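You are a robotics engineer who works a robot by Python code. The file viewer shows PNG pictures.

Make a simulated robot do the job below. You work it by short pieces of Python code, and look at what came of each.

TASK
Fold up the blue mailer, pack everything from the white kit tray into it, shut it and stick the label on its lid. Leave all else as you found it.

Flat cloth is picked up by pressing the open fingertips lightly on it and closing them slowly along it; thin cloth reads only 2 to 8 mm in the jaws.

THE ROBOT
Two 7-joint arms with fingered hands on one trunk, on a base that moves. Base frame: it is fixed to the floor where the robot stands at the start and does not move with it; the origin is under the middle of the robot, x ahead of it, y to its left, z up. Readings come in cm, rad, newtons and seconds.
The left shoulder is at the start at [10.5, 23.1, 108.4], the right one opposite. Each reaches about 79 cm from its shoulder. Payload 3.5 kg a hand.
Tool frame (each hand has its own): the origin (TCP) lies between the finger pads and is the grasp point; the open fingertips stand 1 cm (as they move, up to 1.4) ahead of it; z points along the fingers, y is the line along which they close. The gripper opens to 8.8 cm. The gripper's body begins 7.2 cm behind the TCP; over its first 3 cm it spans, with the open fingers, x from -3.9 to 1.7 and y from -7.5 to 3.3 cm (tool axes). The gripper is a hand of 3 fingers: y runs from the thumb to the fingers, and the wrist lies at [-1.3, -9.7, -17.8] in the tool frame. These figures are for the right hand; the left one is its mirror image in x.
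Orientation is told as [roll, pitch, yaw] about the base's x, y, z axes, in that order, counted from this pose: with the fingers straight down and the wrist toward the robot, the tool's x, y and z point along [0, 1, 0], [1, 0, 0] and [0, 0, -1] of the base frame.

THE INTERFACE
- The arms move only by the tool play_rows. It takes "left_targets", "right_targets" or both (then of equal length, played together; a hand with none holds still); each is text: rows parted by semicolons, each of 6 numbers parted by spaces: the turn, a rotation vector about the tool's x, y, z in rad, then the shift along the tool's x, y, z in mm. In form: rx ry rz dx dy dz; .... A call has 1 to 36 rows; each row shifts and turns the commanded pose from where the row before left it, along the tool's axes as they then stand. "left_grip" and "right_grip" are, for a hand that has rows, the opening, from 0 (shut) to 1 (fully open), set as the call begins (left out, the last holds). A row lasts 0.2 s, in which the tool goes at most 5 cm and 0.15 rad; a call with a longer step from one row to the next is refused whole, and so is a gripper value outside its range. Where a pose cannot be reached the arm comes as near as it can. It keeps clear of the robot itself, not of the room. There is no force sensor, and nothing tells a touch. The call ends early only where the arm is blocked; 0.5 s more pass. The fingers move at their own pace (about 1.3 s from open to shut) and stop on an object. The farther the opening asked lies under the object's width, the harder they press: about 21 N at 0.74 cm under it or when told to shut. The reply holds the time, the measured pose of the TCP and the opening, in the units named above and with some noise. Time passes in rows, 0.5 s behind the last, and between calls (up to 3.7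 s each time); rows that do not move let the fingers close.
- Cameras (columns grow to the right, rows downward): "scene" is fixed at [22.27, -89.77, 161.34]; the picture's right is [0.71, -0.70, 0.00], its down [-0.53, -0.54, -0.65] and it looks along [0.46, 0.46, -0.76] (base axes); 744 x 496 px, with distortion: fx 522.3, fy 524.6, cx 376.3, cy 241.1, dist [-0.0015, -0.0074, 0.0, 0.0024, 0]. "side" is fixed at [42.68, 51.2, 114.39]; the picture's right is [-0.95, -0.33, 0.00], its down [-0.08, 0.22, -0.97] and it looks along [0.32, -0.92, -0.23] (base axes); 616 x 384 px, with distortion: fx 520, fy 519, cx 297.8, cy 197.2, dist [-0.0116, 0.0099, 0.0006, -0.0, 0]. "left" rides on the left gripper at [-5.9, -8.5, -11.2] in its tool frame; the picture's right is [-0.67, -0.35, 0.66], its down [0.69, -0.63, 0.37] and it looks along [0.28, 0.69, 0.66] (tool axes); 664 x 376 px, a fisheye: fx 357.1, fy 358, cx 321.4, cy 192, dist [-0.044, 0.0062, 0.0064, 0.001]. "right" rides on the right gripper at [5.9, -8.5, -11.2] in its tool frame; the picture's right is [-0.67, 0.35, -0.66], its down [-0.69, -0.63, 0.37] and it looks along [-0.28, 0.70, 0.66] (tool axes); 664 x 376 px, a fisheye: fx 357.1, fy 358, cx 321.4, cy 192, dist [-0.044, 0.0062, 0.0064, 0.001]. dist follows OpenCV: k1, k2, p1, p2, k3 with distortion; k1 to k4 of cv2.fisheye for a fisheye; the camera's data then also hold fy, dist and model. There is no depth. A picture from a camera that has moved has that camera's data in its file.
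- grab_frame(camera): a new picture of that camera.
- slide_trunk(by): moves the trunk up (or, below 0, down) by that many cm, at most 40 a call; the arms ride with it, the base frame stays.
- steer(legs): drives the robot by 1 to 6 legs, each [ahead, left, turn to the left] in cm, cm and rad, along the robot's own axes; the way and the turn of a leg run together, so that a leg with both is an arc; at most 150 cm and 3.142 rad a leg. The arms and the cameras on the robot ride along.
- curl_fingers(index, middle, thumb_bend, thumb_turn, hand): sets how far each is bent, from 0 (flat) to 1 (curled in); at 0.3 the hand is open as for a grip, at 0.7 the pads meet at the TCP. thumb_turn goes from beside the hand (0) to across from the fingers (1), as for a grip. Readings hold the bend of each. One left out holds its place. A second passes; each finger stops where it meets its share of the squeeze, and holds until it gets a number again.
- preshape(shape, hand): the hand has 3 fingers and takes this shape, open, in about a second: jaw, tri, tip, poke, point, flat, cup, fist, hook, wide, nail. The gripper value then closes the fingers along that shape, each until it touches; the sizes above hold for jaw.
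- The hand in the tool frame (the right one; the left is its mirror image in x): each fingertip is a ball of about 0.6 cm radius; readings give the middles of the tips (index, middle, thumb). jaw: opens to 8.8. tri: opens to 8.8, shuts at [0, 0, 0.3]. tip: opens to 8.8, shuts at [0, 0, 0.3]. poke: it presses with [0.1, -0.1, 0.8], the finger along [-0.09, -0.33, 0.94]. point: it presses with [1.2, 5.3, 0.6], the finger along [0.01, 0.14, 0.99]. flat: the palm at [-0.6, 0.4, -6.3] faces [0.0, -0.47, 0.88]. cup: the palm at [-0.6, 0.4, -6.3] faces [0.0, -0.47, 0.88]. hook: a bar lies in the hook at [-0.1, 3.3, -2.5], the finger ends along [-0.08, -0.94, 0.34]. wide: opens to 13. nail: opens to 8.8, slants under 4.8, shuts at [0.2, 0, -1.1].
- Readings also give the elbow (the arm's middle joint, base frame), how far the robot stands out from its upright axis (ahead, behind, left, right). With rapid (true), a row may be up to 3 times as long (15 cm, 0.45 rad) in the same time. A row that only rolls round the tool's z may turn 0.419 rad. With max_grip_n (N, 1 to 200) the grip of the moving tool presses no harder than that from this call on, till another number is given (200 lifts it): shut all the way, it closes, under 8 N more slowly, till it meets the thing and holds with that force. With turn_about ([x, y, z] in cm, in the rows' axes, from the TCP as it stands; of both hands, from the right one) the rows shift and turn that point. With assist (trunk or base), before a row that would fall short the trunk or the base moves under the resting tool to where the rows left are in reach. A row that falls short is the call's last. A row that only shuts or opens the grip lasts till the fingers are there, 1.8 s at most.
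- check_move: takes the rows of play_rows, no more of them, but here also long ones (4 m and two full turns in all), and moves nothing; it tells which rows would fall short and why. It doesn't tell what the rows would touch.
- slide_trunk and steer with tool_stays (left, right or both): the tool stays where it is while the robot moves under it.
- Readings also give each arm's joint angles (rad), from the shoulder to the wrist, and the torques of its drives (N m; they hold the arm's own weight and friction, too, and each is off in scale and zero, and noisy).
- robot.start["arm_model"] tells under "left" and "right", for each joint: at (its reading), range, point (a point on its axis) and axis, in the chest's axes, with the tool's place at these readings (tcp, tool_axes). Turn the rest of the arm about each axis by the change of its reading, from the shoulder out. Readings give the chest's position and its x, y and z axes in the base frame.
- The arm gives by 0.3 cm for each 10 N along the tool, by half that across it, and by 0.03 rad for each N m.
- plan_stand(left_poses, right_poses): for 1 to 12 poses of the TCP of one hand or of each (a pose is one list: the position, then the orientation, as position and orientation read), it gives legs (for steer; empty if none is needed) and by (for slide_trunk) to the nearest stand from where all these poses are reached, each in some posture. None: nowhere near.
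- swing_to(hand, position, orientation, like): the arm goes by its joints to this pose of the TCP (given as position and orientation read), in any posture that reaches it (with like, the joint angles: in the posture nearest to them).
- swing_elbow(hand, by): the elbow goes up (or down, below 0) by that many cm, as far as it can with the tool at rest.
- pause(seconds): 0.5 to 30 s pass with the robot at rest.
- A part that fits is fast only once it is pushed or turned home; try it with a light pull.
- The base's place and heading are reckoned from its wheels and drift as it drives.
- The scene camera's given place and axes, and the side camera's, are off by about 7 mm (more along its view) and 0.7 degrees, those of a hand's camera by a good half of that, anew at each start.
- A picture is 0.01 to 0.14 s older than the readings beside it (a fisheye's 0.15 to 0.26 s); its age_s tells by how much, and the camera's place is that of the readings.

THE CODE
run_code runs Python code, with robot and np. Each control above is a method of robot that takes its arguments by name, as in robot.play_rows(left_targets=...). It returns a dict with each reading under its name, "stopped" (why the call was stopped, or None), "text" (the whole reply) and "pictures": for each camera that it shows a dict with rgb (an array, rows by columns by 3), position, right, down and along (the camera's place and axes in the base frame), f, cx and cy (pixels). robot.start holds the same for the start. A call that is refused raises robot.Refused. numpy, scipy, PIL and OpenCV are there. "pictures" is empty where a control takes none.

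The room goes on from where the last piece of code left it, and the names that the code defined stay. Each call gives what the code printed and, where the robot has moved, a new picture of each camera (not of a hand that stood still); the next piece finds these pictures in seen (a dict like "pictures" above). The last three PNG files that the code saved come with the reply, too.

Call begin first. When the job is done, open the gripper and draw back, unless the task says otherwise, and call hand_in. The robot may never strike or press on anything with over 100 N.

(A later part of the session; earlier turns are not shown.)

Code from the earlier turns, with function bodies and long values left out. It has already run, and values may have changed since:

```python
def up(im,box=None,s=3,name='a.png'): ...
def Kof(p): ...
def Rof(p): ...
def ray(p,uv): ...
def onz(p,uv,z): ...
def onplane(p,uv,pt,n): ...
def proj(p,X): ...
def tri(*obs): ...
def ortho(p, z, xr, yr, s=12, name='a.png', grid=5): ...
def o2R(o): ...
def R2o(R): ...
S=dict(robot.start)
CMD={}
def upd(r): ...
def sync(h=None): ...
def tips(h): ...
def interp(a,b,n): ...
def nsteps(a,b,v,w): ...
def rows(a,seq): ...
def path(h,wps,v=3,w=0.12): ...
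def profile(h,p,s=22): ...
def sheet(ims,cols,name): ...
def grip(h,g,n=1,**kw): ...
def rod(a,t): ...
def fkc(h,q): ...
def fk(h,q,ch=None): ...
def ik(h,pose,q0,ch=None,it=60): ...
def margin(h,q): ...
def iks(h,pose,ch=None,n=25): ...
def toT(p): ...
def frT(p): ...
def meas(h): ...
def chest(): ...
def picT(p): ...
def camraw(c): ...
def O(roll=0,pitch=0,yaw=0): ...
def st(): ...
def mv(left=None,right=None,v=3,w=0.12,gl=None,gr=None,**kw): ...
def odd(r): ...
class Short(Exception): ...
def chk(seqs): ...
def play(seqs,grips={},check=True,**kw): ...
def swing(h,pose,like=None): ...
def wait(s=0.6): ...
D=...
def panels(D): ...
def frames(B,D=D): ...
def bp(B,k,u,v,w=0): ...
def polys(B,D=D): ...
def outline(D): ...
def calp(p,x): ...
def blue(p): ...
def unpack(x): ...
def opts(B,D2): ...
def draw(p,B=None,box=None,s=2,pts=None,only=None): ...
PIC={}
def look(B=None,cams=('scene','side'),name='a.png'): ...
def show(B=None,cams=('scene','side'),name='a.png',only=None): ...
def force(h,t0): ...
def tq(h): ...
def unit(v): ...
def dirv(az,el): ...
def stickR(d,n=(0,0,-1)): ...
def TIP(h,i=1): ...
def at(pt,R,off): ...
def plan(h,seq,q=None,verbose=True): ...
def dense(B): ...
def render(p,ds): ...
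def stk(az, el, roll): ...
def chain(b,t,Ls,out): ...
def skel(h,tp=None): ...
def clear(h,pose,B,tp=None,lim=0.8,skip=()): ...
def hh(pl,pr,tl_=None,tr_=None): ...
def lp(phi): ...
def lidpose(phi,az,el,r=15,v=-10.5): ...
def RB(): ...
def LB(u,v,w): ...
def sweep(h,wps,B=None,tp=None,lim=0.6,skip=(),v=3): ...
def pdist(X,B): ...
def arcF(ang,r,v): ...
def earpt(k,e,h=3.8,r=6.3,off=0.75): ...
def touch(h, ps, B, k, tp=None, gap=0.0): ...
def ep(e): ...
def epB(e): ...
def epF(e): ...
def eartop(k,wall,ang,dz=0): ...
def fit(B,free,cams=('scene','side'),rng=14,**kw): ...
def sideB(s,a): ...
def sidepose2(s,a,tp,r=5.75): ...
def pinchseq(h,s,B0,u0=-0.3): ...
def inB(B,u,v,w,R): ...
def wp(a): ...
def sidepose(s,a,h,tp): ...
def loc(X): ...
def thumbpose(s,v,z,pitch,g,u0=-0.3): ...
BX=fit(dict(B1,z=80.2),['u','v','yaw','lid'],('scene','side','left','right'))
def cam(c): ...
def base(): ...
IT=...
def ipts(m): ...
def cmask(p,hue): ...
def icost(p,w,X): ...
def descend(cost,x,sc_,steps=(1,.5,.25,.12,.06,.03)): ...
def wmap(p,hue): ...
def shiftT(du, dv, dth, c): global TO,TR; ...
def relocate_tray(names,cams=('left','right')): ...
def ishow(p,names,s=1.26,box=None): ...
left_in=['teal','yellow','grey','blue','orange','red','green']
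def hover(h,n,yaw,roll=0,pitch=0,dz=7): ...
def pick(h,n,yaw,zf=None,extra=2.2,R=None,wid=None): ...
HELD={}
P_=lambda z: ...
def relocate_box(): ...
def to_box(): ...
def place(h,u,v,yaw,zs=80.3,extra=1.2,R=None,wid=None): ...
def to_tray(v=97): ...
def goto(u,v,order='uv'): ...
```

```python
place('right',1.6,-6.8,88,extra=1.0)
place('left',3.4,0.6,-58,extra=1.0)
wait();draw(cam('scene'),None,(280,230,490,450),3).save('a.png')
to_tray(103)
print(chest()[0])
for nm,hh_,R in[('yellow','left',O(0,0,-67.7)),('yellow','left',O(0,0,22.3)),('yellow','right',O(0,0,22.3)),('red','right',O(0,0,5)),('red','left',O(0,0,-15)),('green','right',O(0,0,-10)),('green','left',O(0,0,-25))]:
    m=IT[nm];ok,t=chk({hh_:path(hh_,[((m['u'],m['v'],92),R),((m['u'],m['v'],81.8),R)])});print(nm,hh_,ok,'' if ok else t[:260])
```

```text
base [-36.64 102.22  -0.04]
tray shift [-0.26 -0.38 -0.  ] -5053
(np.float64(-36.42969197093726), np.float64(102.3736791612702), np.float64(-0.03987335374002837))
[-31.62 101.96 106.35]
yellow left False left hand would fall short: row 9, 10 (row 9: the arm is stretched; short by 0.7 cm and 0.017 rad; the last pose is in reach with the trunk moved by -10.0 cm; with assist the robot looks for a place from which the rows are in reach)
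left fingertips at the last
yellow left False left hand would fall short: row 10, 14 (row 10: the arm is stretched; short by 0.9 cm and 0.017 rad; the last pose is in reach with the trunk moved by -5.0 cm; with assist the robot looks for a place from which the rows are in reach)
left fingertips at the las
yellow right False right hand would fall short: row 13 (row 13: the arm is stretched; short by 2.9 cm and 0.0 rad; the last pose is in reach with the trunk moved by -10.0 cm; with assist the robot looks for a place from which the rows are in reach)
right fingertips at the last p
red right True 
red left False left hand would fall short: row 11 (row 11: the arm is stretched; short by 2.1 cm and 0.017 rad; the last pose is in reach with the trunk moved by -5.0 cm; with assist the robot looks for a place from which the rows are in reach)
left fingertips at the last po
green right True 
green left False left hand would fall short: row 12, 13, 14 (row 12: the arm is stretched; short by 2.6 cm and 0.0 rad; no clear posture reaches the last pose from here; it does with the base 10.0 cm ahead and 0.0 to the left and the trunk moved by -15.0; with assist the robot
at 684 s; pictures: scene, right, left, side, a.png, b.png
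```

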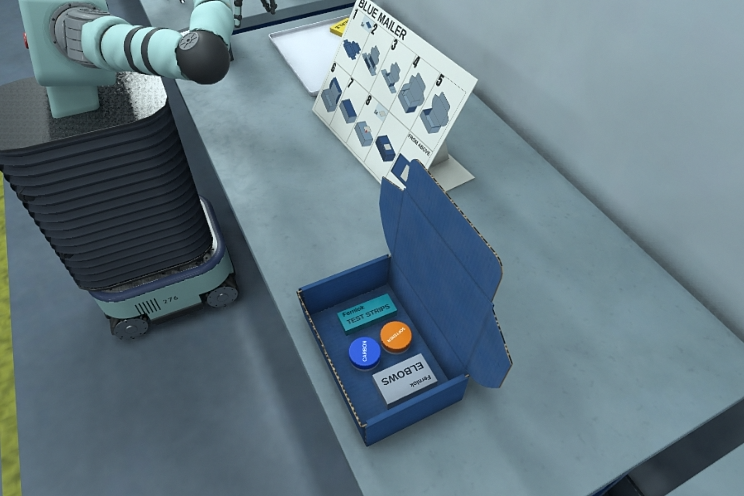

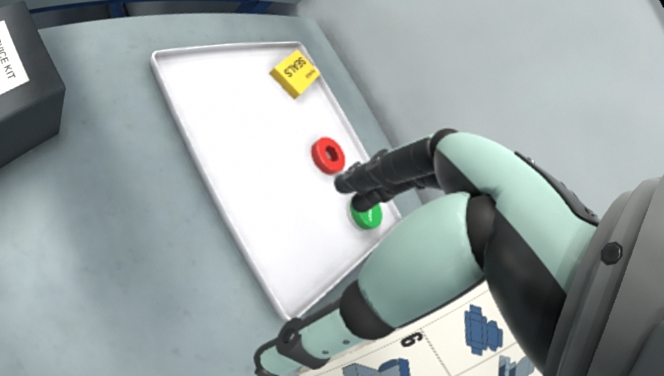

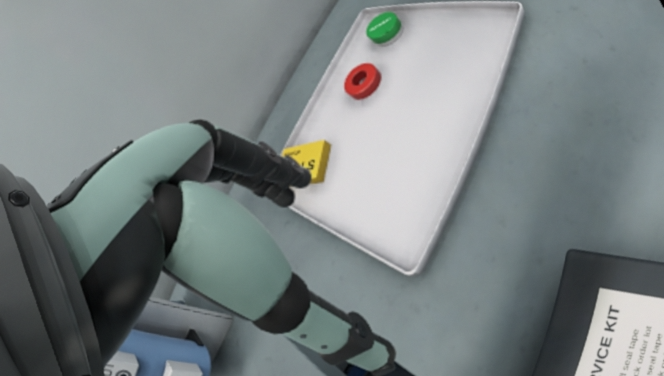

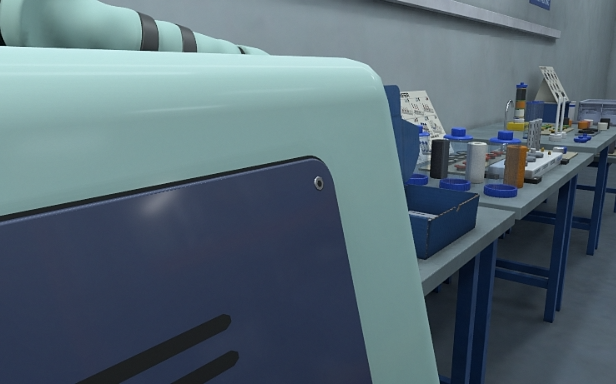

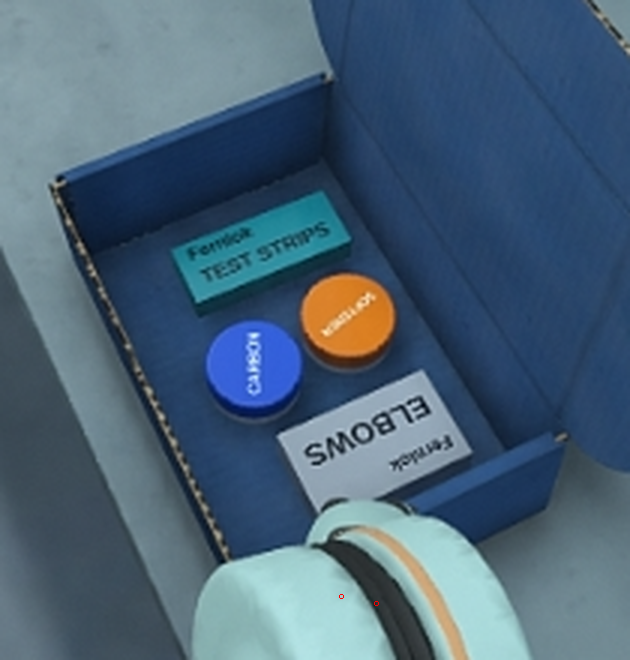

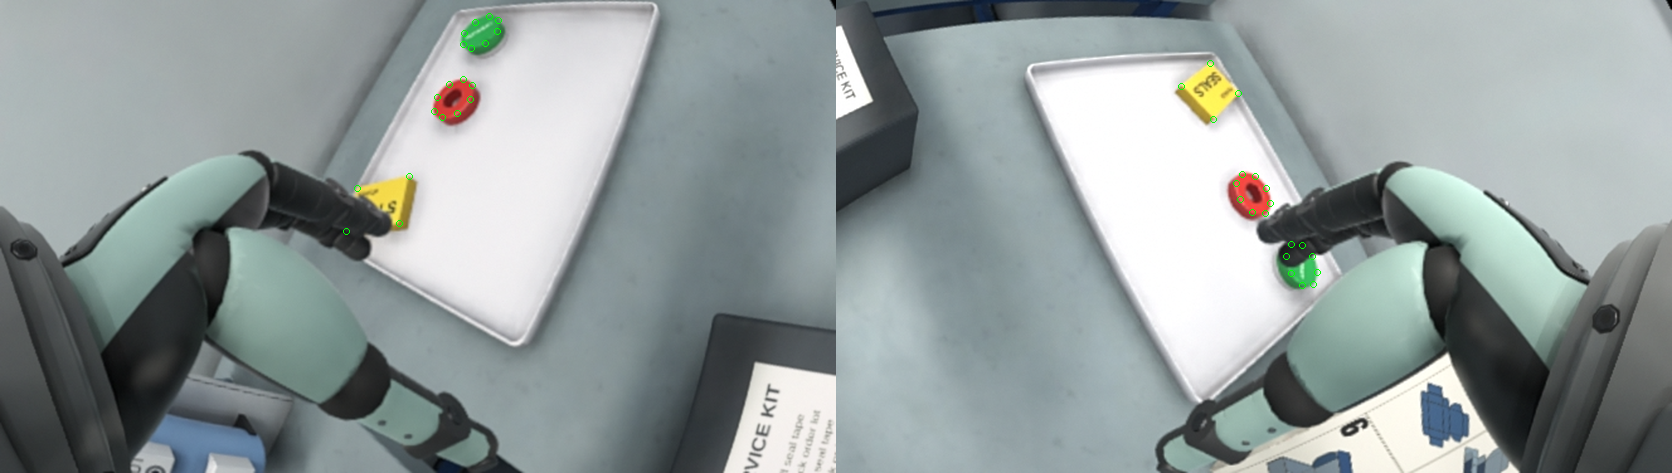

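```python
mv(left=((12,112,104),None),right=((6,82,105),None))
r=upd(robot.slide_trunk(by=-3.5));sync();print(r['stopped'],chest()[0])
pick('right','red',8,zf=81.5,extra=1.8)
mv(right=((6,82,101),O(0,0,30)),v=2.5)
Ry=O(16,0,-67.7)
pick('left','yellow',None or -67.7,zf=81.55,extra=1.4,R=Ry)
mv(left=((8,116,101),O(10,0,-45)),v=2.5)
print(S['left_gripper_width'],S['right_gripper_width'])
```

```text
None [-29.56 101.99 101.45]
elbow [  5.2   72.14 101.44]
red z 81.5 width 4.53 4.52
elbow [  7.66 125.25 101.47]
yellow z 81.55 width 4.83 4.83
4.71 4.53
at 719 s; pictures: scene, right, left, side
```

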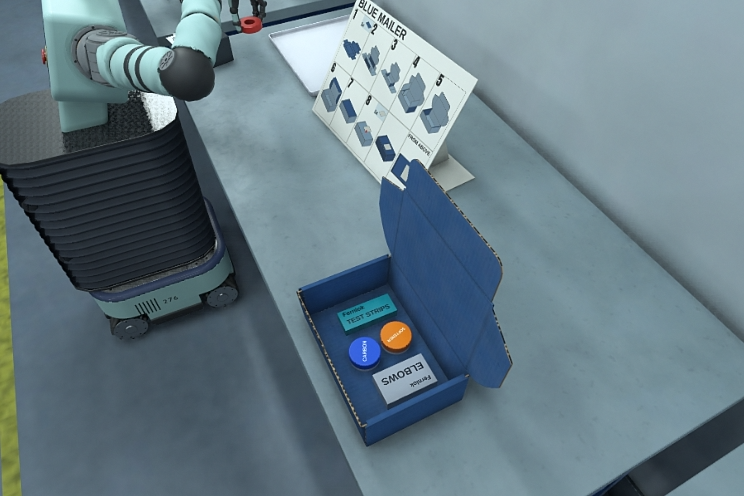

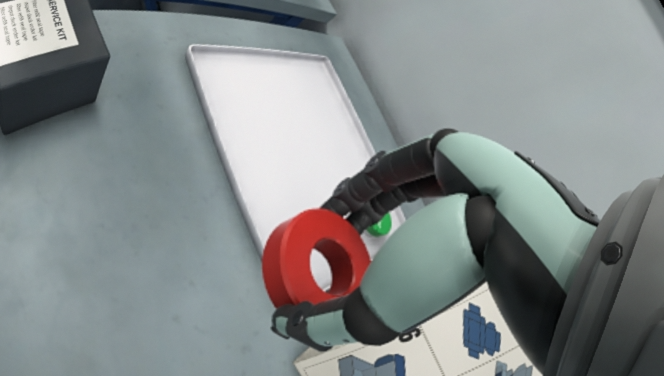

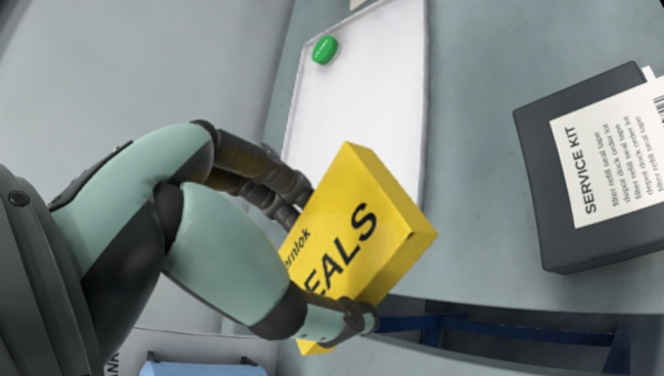

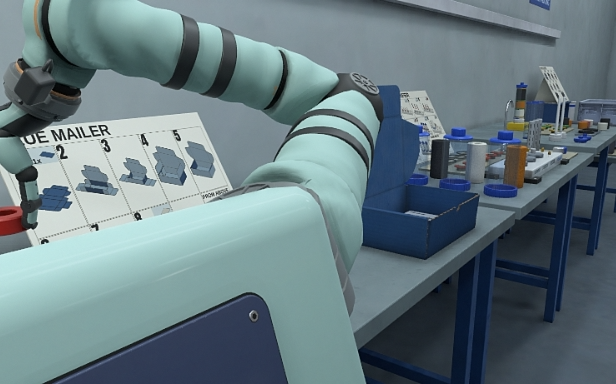

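```python
left_in.remove('red');left_in.remove('yellow')
def square():
    h=base()[2]
    if abs(h)>0.02: upd(robot.steer(legs=[[0,0,float(-h)]]));sync()
def to_box():
    r=upd(robot.slide_trunk(by=float(118-chest()[0][2])));sync()
    goto(-51,2,'u');square();goto(-51,2,'v')
    if abs(base()[0]+51)>2: goto(-51,2,'u')
    mv(left=((-10,24,103),O(0,10,-50)),right=((-10,-19,103),O(0,10,50)));wait()
    relocate_box();print(base(),S['left_gripper_width'],S['right_gripper_width'])
to_box()
p=PIC['scene'];pb=loc(onz(p,(364.3,352.3),82.75));po=loc(onz(p,(395.8,334.7),82.75));pg=loc(onz(p,(404.5,378),82.75));print(pb,po,pg)
assert np.linalg.norm(pb[:2]-[-2.6,.4])<1.2 and np.linalg.norm(pg[:2]-[1.6,-6.8])<1.2
place('left',pg[0],pg[1]+0.6,-90,zs=82.8,extra=0.9,R=RB()@O(16,0,-90))
place('right',pb[0],pb[1],50,zs=82.8,extra=1.0)
wait();draw(cam('scene'),None,(280,230,490,450),3).save('b.png')
```

```text
base [-51.05 102.17  -0.04]
base [-51.18   2.66  -0.01]
{'u': -0.56, 'v': 2.07, 'yaw': -1.0}
(np.float64(-50.93565962473767), np.float64(2.9356358417958206), np.float64(-0.0033354976848431472)) 4.78 4.49
[-2.51 -0.05  2.55] [3.7  0.61 2.55] [ 1.33 -6.97  2.55]
middle-iR 0.2, middle-tR 0.5, middle-eBR 0.5
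at 759 s; pictures: scene, right, left, side, a.png, b.png
```

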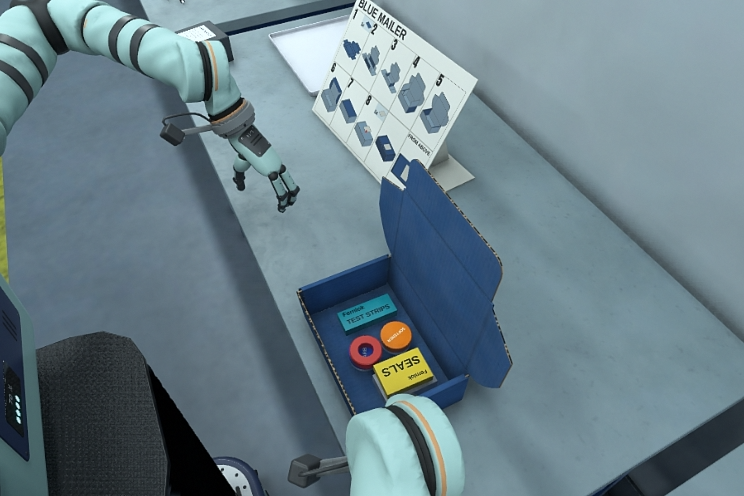

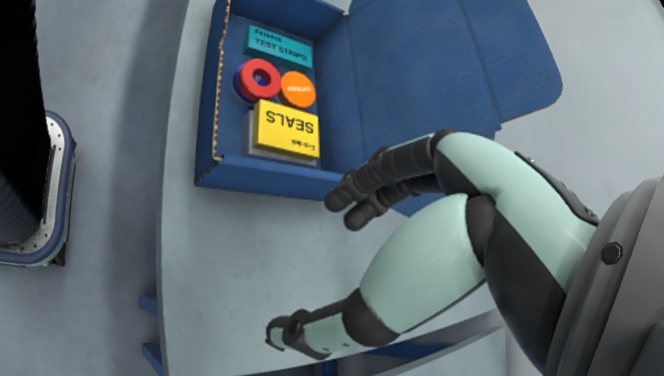

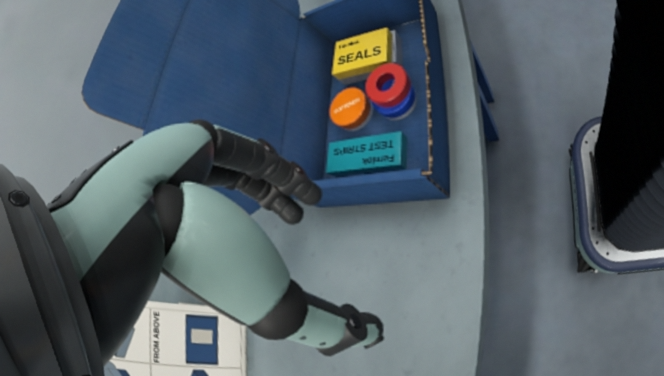

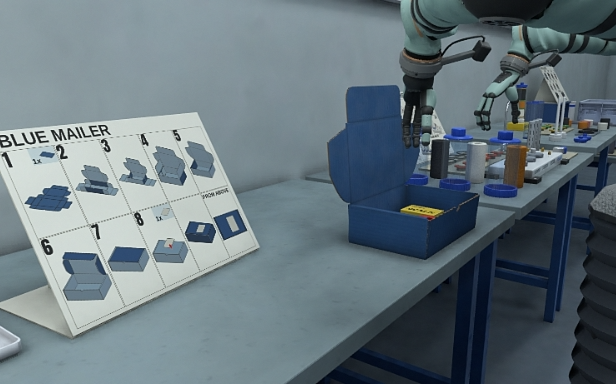

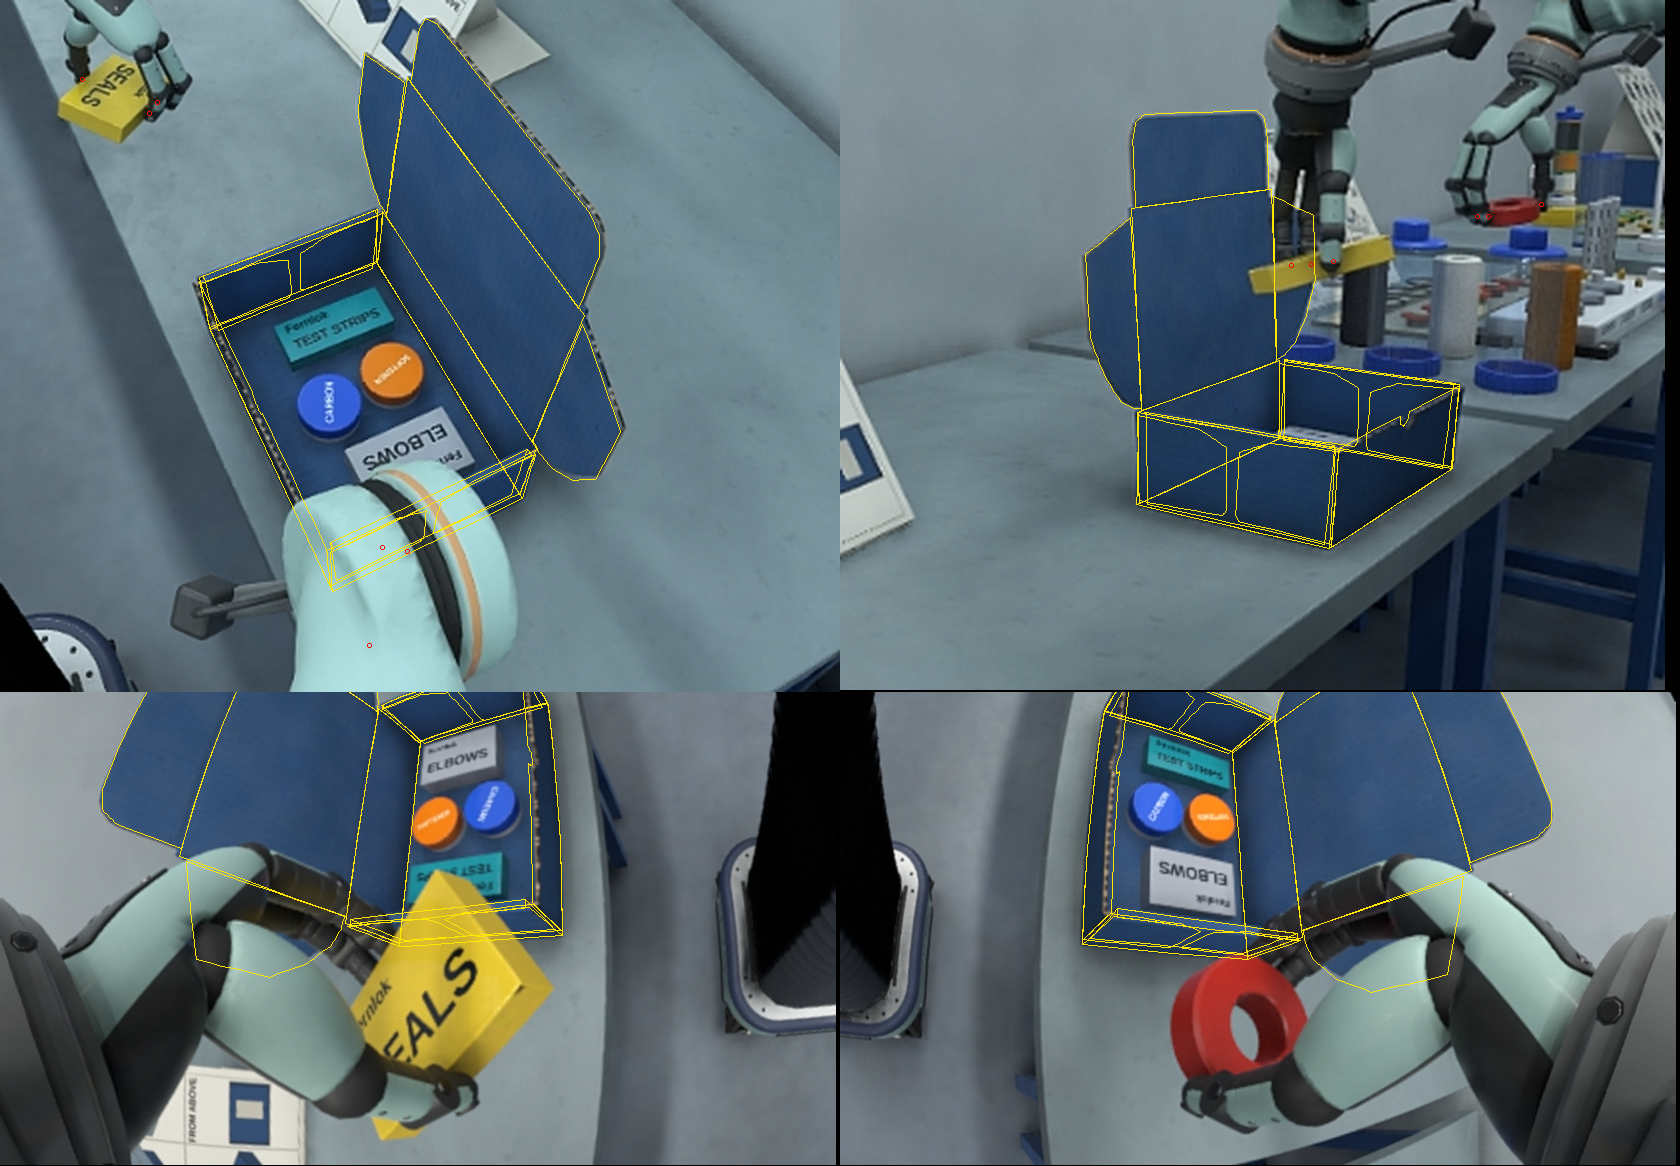

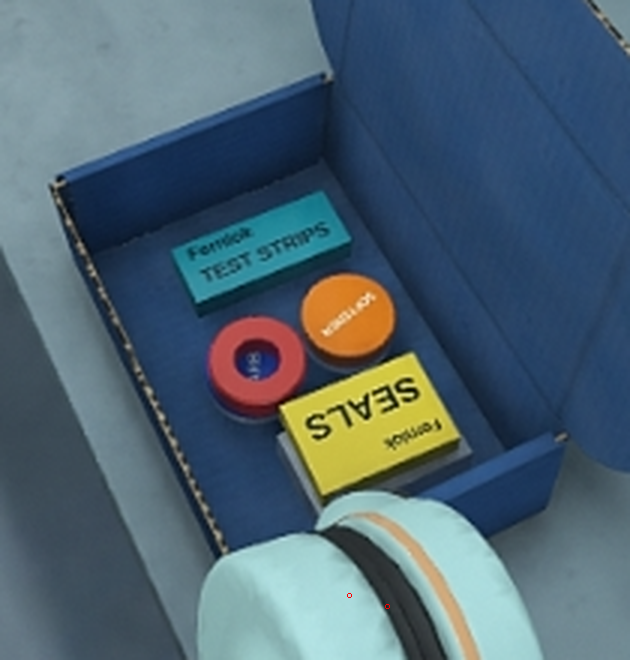

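```python
import inspect
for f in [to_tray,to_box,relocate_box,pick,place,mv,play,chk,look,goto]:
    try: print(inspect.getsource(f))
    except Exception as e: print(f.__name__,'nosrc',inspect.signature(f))
print(IT); print(BX); print(D); print(base(), chest())
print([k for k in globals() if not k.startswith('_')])
```

```text
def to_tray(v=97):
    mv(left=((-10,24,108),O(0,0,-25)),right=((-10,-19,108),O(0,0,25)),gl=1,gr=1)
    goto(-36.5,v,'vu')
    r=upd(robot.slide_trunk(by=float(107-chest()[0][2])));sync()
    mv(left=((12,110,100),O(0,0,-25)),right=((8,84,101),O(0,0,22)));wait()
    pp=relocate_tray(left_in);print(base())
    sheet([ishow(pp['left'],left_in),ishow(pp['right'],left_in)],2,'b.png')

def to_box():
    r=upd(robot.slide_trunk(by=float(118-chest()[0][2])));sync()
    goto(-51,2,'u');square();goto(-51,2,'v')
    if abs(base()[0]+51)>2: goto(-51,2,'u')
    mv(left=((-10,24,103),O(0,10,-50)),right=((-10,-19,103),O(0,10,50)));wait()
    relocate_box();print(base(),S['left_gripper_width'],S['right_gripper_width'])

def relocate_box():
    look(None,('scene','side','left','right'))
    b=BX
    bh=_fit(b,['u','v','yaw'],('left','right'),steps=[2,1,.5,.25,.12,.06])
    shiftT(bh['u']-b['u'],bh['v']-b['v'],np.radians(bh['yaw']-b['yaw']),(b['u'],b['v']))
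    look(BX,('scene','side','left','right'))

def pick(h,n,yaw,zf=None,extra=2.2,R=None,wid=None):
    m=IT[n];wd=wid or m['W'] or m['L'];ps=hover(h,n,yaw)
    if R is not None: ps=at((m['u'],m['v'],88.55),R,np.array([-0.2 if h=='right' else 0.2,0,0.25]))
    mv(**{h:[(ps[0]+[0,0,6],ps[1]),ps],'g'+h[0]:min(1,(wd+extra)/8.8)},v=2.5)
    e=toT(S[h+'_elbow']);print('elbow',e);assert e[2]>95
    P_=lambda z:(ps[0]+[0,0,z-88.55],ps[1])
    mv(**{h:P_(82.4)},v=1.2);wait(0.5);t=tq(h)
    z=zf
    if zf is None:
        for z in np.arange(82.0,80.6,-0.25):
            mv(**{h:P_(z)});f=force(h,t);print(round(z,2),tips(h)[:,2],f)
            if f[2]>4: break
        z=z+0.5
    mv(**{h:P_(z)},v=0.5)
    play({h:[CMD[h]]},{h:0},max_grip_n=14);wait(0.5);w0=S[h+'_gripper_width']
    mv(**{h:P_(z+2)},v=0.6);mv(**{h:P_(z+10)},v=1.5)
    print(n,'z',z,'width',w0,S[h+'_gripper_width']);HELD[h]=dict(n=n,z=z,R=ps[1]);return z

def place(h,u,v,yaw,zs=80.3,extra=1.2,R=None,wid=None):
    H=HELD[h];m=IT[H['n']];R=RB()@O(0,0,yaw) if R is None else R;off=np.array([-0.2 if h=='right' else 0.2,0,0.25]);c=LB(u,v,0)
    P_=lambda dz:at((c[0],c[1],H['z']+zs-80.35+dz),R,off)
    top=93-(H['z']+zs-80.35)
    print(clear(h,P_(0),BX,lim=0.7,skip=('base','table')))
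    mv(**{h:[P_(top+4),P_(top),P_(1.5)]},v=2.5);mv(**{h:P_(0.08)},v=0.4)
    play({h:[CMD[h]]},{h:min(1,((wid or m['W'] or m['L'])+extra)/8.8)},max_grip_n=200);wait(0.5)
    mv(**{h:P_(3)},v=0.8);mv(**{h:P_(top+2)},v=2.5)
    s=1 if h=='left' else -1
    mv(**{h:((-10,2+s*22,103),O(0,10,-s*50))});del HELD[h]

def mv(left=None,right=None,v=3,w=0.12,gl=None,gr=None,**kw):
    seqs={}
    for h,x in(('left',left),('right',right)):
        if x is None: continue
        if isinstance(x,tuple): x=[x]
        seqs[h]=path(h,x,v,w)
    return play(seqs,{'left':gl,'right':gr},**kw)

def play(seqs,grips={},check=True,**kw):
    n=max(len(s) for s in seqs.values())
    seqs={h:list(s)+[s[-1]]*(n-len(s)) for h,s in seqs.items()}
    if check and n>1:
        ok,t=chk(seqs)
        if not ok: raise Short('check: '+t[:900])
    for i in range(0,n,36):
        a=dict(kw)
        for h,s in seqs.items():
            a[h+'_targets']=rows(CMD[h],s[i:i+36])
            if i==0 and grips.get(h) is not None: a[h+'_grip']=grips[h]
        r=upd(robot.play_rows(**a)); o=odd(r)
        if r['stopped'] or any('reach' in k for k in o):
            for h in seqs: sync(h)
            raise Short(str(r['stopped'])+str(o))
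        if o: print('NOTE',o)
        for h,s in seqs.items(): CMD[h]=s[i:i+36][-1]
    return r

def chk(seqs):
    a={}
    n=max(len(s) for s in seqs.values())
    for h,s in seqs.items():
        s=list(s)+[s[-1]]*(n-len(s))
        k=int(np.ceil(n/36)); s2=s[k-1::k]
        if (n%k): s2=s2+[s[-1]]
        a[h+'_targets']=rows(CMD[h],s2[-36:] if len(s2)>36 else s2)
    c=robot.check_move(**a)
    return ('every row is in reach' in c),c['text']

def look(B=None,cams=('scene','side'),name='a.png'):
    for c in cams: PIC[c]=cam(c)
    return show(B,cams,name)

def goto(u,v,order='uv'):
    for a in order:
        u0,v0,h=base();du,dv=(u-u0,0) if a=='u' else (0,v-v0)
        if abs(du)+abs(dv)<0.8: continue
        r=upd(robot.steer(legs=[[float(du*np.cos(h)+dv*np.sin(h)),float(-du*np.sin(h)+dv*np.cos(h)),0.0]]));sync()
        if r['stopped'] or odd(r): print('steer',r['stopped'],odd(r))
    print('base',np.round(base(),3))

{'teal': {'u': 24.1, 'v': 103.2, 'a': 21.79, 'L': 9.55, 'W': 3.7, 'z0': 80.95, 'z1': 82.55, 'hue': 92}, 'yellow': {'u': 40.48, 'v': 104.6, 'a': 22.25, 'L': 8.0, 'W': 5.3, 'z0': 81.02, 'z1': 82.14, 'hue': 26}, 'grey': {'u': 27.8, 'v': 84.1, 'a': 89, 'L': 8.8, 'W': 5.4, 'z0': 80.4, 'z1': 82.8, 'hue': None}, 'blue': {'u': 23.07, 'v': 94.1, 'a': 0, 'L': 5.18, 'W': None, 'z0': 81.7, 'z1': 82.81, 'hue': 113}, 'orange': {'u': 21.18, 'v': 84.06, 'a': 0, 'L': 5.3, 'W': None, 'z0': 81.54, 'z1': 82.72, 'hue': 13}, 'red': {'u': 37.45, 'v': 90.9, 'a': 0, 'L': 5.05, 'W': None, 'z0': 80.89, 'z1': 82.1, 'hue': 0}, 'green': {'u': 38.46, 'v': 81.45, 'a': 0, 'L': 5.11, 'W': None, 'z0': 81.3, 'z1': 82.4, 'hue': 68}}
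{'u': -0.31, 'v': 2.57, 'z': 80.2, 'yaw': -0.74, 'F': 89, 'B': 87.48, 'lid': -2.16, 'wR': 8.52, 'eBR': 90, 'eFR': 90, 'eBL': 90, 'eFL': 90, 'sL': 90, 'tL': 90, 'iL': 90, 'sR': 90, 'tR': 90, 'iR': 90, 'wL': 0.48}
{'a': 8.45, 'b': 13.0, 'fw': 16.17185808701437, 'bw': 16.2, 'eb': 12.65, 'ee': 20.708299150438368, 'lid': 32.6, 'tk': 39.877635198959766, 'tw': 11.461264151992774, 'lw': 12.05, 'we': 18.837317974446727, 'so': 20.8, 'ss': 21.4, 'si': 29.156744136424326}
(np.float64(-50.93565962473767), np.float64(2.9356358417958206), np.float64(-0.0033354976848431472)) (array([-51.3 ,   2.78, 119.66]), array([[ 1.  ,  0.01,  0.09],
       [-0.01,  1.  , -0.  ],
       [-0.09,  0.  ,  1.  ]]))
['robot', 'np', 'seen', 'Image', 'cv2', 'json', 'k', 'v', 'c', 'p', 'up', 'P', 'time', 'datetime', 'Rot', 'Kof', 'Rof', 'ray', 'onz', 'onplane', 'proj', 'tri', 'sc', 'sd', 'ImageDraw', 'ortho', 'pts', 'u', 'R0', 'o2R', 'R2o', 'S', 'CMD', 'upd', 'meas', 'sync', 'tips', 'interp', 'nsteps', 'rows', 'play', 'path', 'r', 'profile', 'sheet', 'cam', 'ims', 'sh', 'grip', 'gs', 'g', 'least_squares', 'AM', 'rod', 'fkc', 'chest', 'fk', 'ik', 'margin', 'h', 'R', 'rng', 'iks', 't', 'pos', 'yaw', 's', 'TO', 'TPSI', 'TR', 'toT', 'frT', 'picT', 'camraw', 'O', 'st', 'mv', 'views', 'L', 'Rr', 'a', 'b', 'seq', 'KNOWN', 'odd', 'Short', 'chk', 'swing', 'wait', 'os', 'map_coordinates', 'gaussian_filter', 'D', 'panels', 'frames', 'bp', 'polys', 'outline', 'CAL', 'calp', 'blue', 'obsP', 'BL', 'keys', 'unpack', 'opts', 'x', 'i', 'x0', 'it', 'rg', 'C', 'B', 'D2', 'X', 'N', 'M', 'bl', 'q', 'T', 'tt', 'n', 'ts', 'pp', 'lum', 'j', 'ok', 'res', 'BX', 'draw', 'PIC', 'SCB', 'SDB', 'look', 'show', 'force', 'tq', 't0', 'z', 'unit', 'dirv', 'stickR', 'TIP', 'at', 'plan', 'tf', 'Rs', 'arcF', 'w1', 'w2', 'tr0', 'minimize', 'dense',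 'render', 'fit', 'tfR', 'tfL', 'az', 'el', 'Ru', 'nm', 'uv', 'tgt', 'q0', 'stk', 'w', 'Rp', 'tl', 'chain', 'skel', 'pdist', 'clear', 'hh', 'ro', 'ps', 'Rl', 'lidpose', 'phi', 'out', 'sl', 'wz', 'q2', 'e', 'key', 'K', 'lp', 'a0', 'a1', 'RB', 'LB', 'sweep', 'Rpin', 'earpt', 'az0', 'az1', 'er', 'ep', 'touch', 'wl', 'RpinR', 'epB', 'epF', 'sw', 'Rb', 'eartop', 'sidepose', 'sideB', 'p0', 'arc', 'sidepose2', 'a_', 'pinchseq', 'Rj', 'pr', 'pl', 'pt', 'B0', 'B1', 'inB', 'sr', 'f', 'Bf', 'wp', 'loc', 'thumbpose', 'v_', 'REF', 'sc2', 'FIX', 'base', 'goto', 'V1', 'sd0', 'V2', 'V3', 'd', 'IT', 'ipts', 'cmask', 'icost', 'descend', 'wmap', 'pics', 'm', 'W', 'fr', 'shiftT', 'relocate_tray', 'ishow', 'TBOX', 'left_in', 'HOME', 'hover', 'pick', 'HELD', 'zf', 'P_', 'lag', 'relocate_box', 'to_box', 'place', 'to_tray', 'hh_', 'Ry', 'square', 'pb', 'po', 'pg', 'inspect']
at 759 s; pictures: none, as the robot has not moved
```

```python
look(BX,('scene','side','left','right'))
```

```text
at 759 s; pictures: a.png
```

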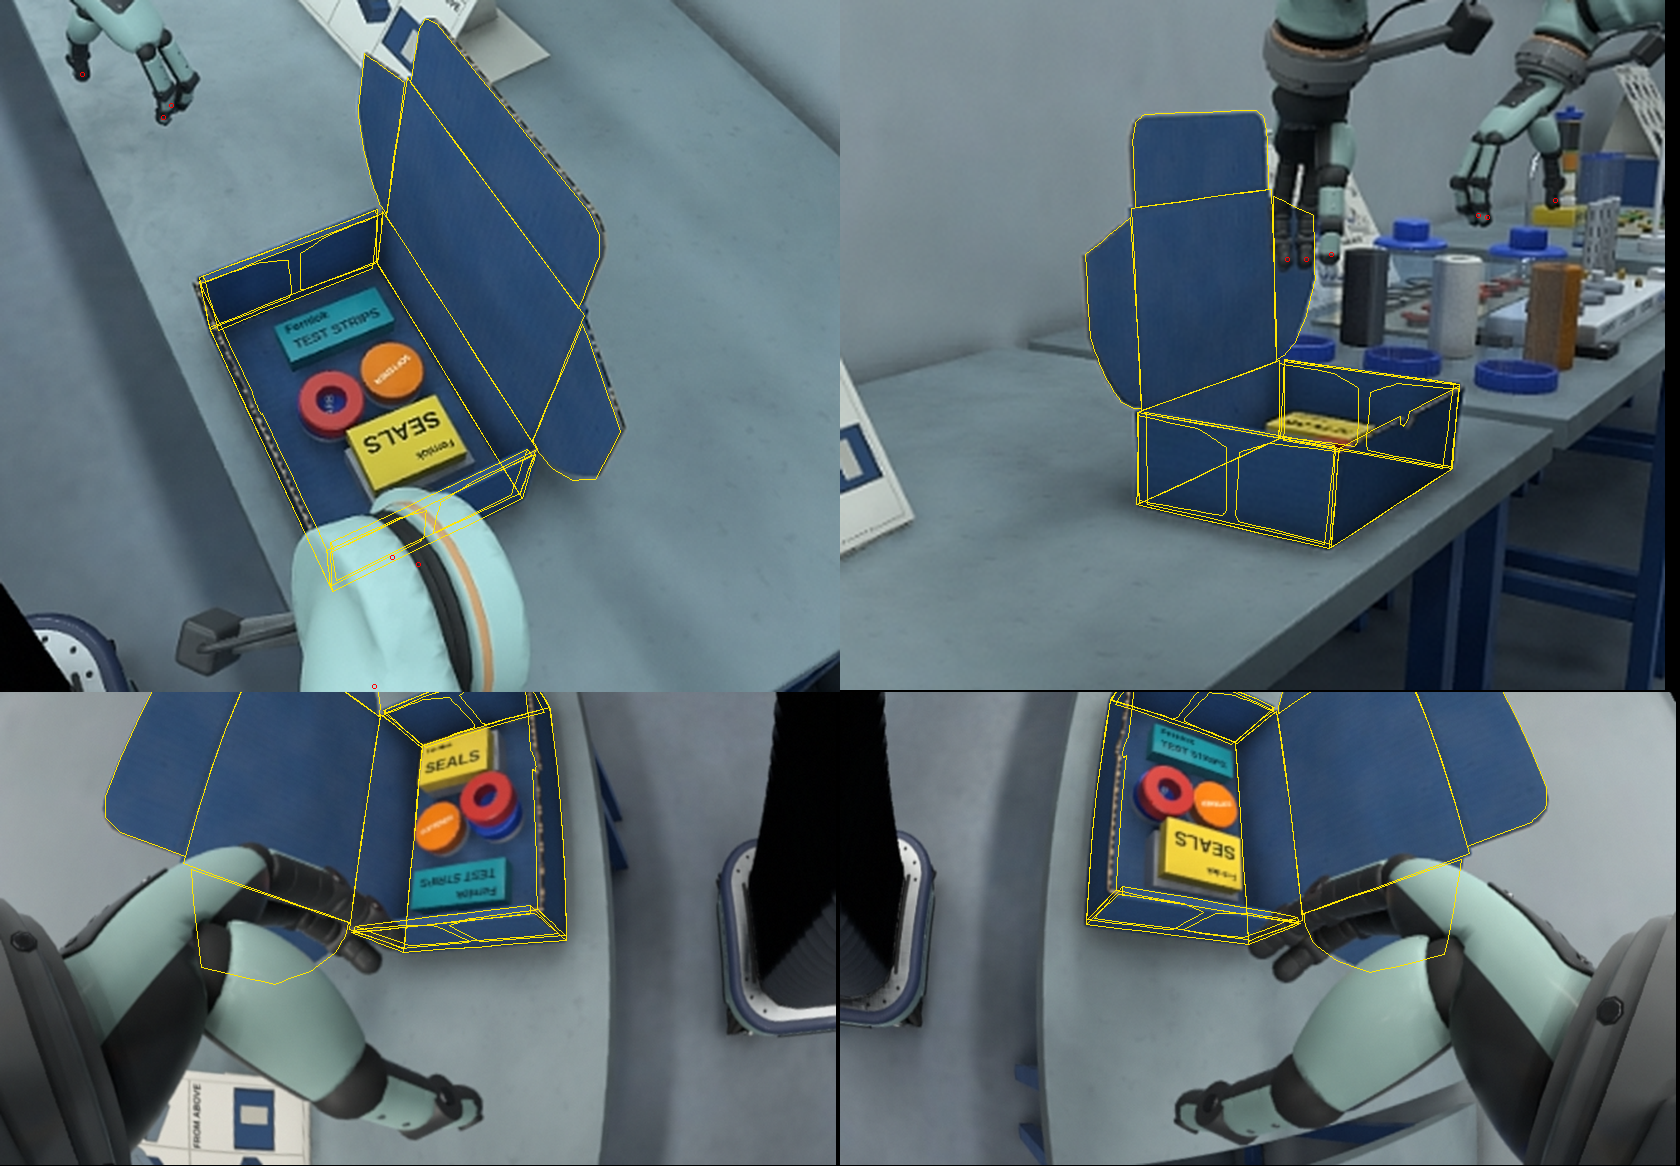

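```python
mv(left=((-10,24,108),O(0,0,-25)),right=((-13,-19,108),O(0,0,25)),gl=1,gr=1)
goto(-36.5,78,'vu')
r=upd(robot.slide_trunk(by=float(107-chest()[0][2])));sync()
print(meas('left')[0],meas('right')[0],chest())
mv(left=((18,96,100),O(0,0,-30)));wait()
pp=relocate_tray(left_in,cams=('left',));print(base())
sheet([ishow(pp['left'],left_in),draw(cam('scene'),None,None,1.1)],2,'a.png')
for yw in(-25,-40):
  for pit in(0,-10,-20):
    ps=at((38.46,81.45,82),O(0,pit,yw),[.2,0,.25]);print(yw,pit,ps[1][:,2].round(2),chk({'left':[ps]})[1][:150])
```

```text
base [-37.45  75.04  -0.02]
[ 4.8  95.5  95.71] [ 2.24 52.64 92.11] (array([-32.34,  74.72, 106.27]), array([[ 0.97,  0.02,  0.25],
       [-0.02,  1.  , -0.  ],
       [-0.25,  0.  ,  0.97]]))
tray shift [ 0.12 -0.62  0.  ] -1099
(np.float64(-37.59706346285359), np.float64(75.75105255772442), np.float64(-0.018535497684843083))
-25 0 [ 0.  0. -1.] every row is in reach
left fingertips at the last pose, as now bent (base frame): [[117.1, -1.9, 82.4], [118.2, -1.0, 82.2], [110.4, 5.4, 82.5]]
-25 -10 [ 0.16 -0.07 -0.98] every row is in reach
left fingertips at the last pose, as now bent (base frame): [[117.1, -1.9, 83.3], [118.2, -1.0, 83.1], [110.4, 5.3, 81.6]]
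-25 -20 [ 0.31 -0.14 -0.94] every row is in reach
left fingertips at the last pose, as now bent (base frame): [[116.9, -1.7, 84.1], [118.0, -0.8, 83.9], [110.6, 5.2, 80.8]]
-40 0 [ 0.  0. -1.] every row is in reach
left fingertips at the last pose, as now bent (base frame): [[116.0, -2.6, 82.4], [117.3, -1.9, 82.2], [111.4, 6.2, 82.5]]
-40 -10 [ 0.13 -0.11 -0.98] every row is in reach
left fingertips at the last pose, as now bent (base frame): [[116.0, -2.5, 83.3], [117.2, -1.9, 83.1], [111.4, 6.2, 81.6]]
-40 -20 [ 0.26 -0.22 -0.94] every row is in reach
left fingertips at the last pose, as now bent (base frame): [[115.9, -2.3, 84.1], [117.1, -1.7, 83.9], [111.5, 6.0, 80.8]]
at 771 s; pictures: scene, right, left, side, a.png
```

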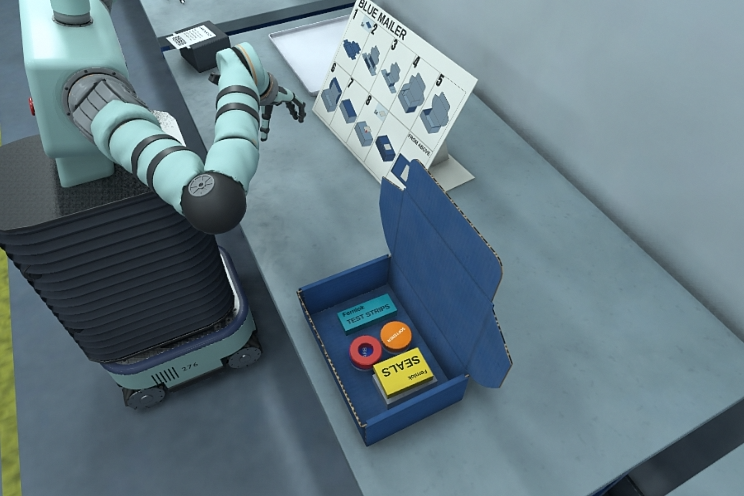

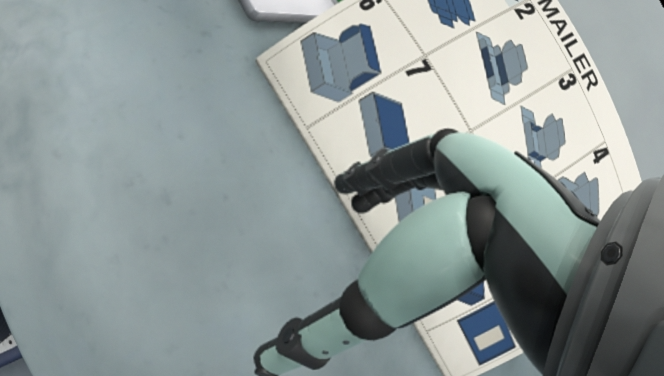

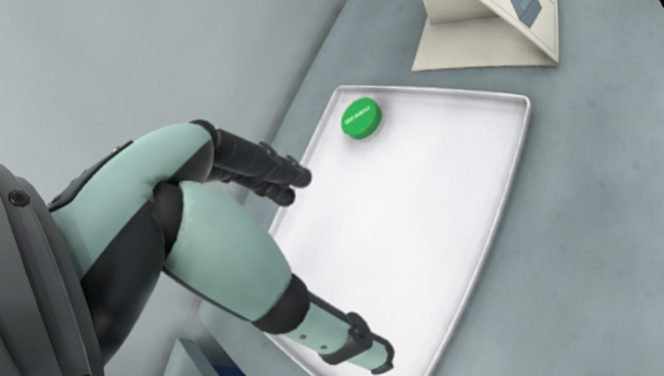

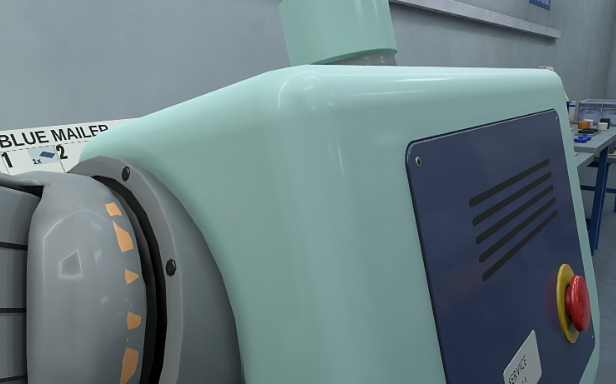

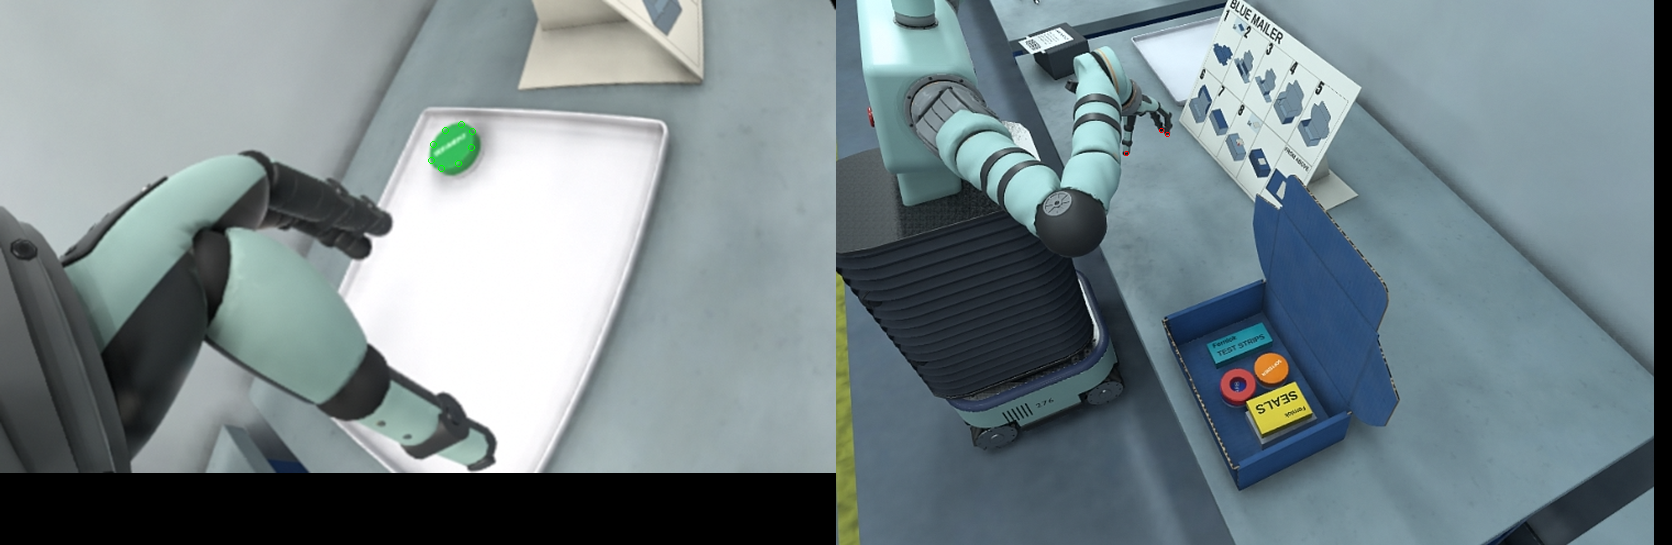

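```python
ps=hover('left','green',-35)
mv(left=[((30,88,99),O(0,0,-35)),(ps[0]+[0,0,5],ps[1])],v=2.5,gl=0.85);wait()
p1=cam('left');print(toT(S['left_elbow']))
pp=relocate_tray(left_in,cams=('left',))
sheet([ishow(p1,left_in),ishow(pp['left'],left_in)],2,'a.png')
```

```text
[  4.14  98.36 107.77]
tray shift [-0.18  0.12  0.01] -3682
at 775 s; pictures: scene, left, side, a.png
```

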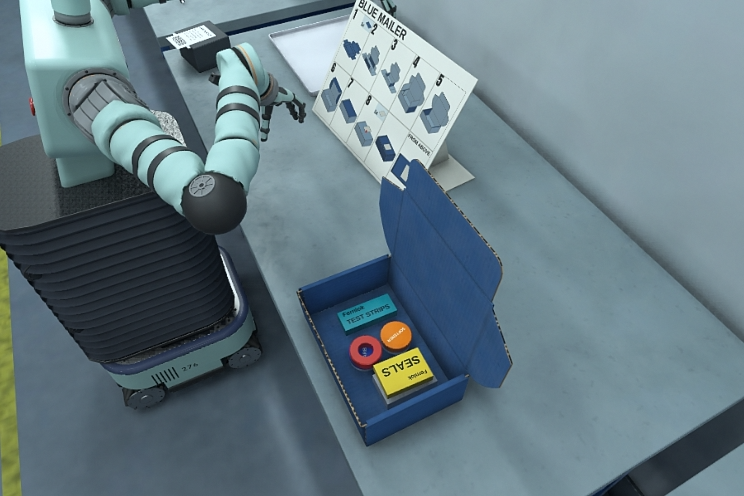

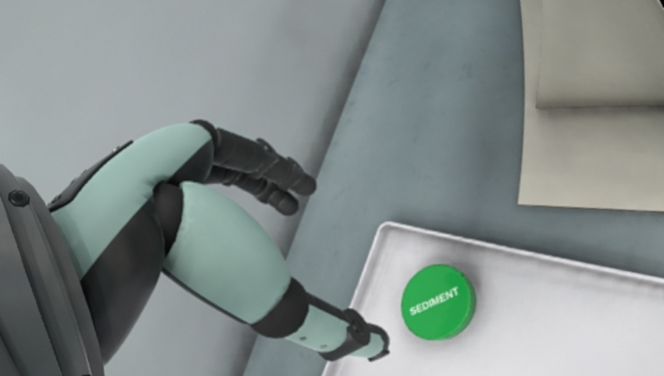

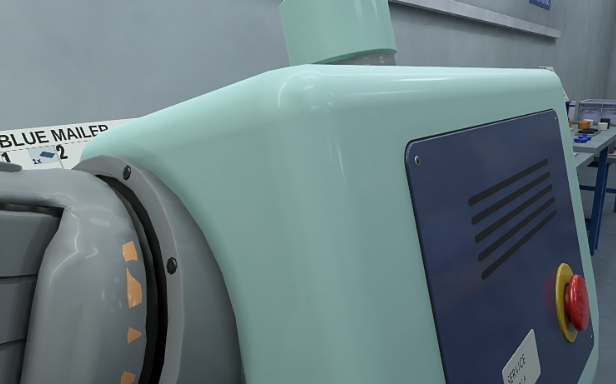

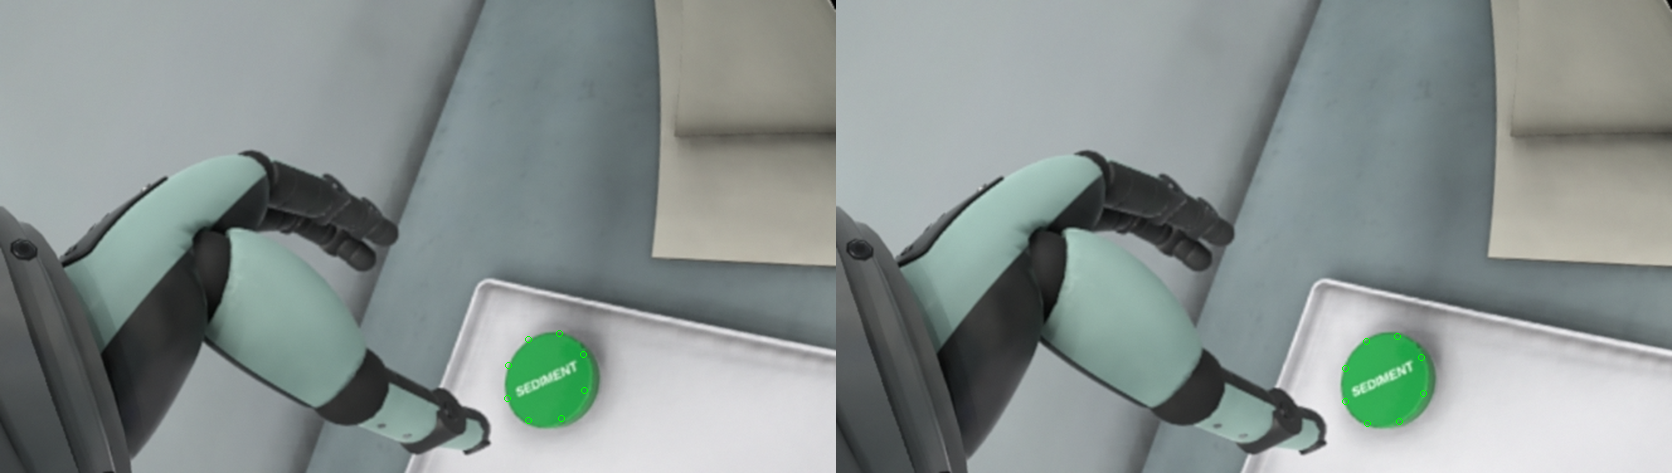

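```python
pick('left','green',-35,zf=82.0)
mv(left=[((30,90,99),O(0,0,-35)),((16,97,100),O(0,0,-30))],v=2.5);wait()
print(S['left_gripper_width'])
```

```text
elbow [  4.33  99.03 104.34]
green z 82.0 width 4.68 4.68
4.64
at 788 s; pictures: scene, left, side
```

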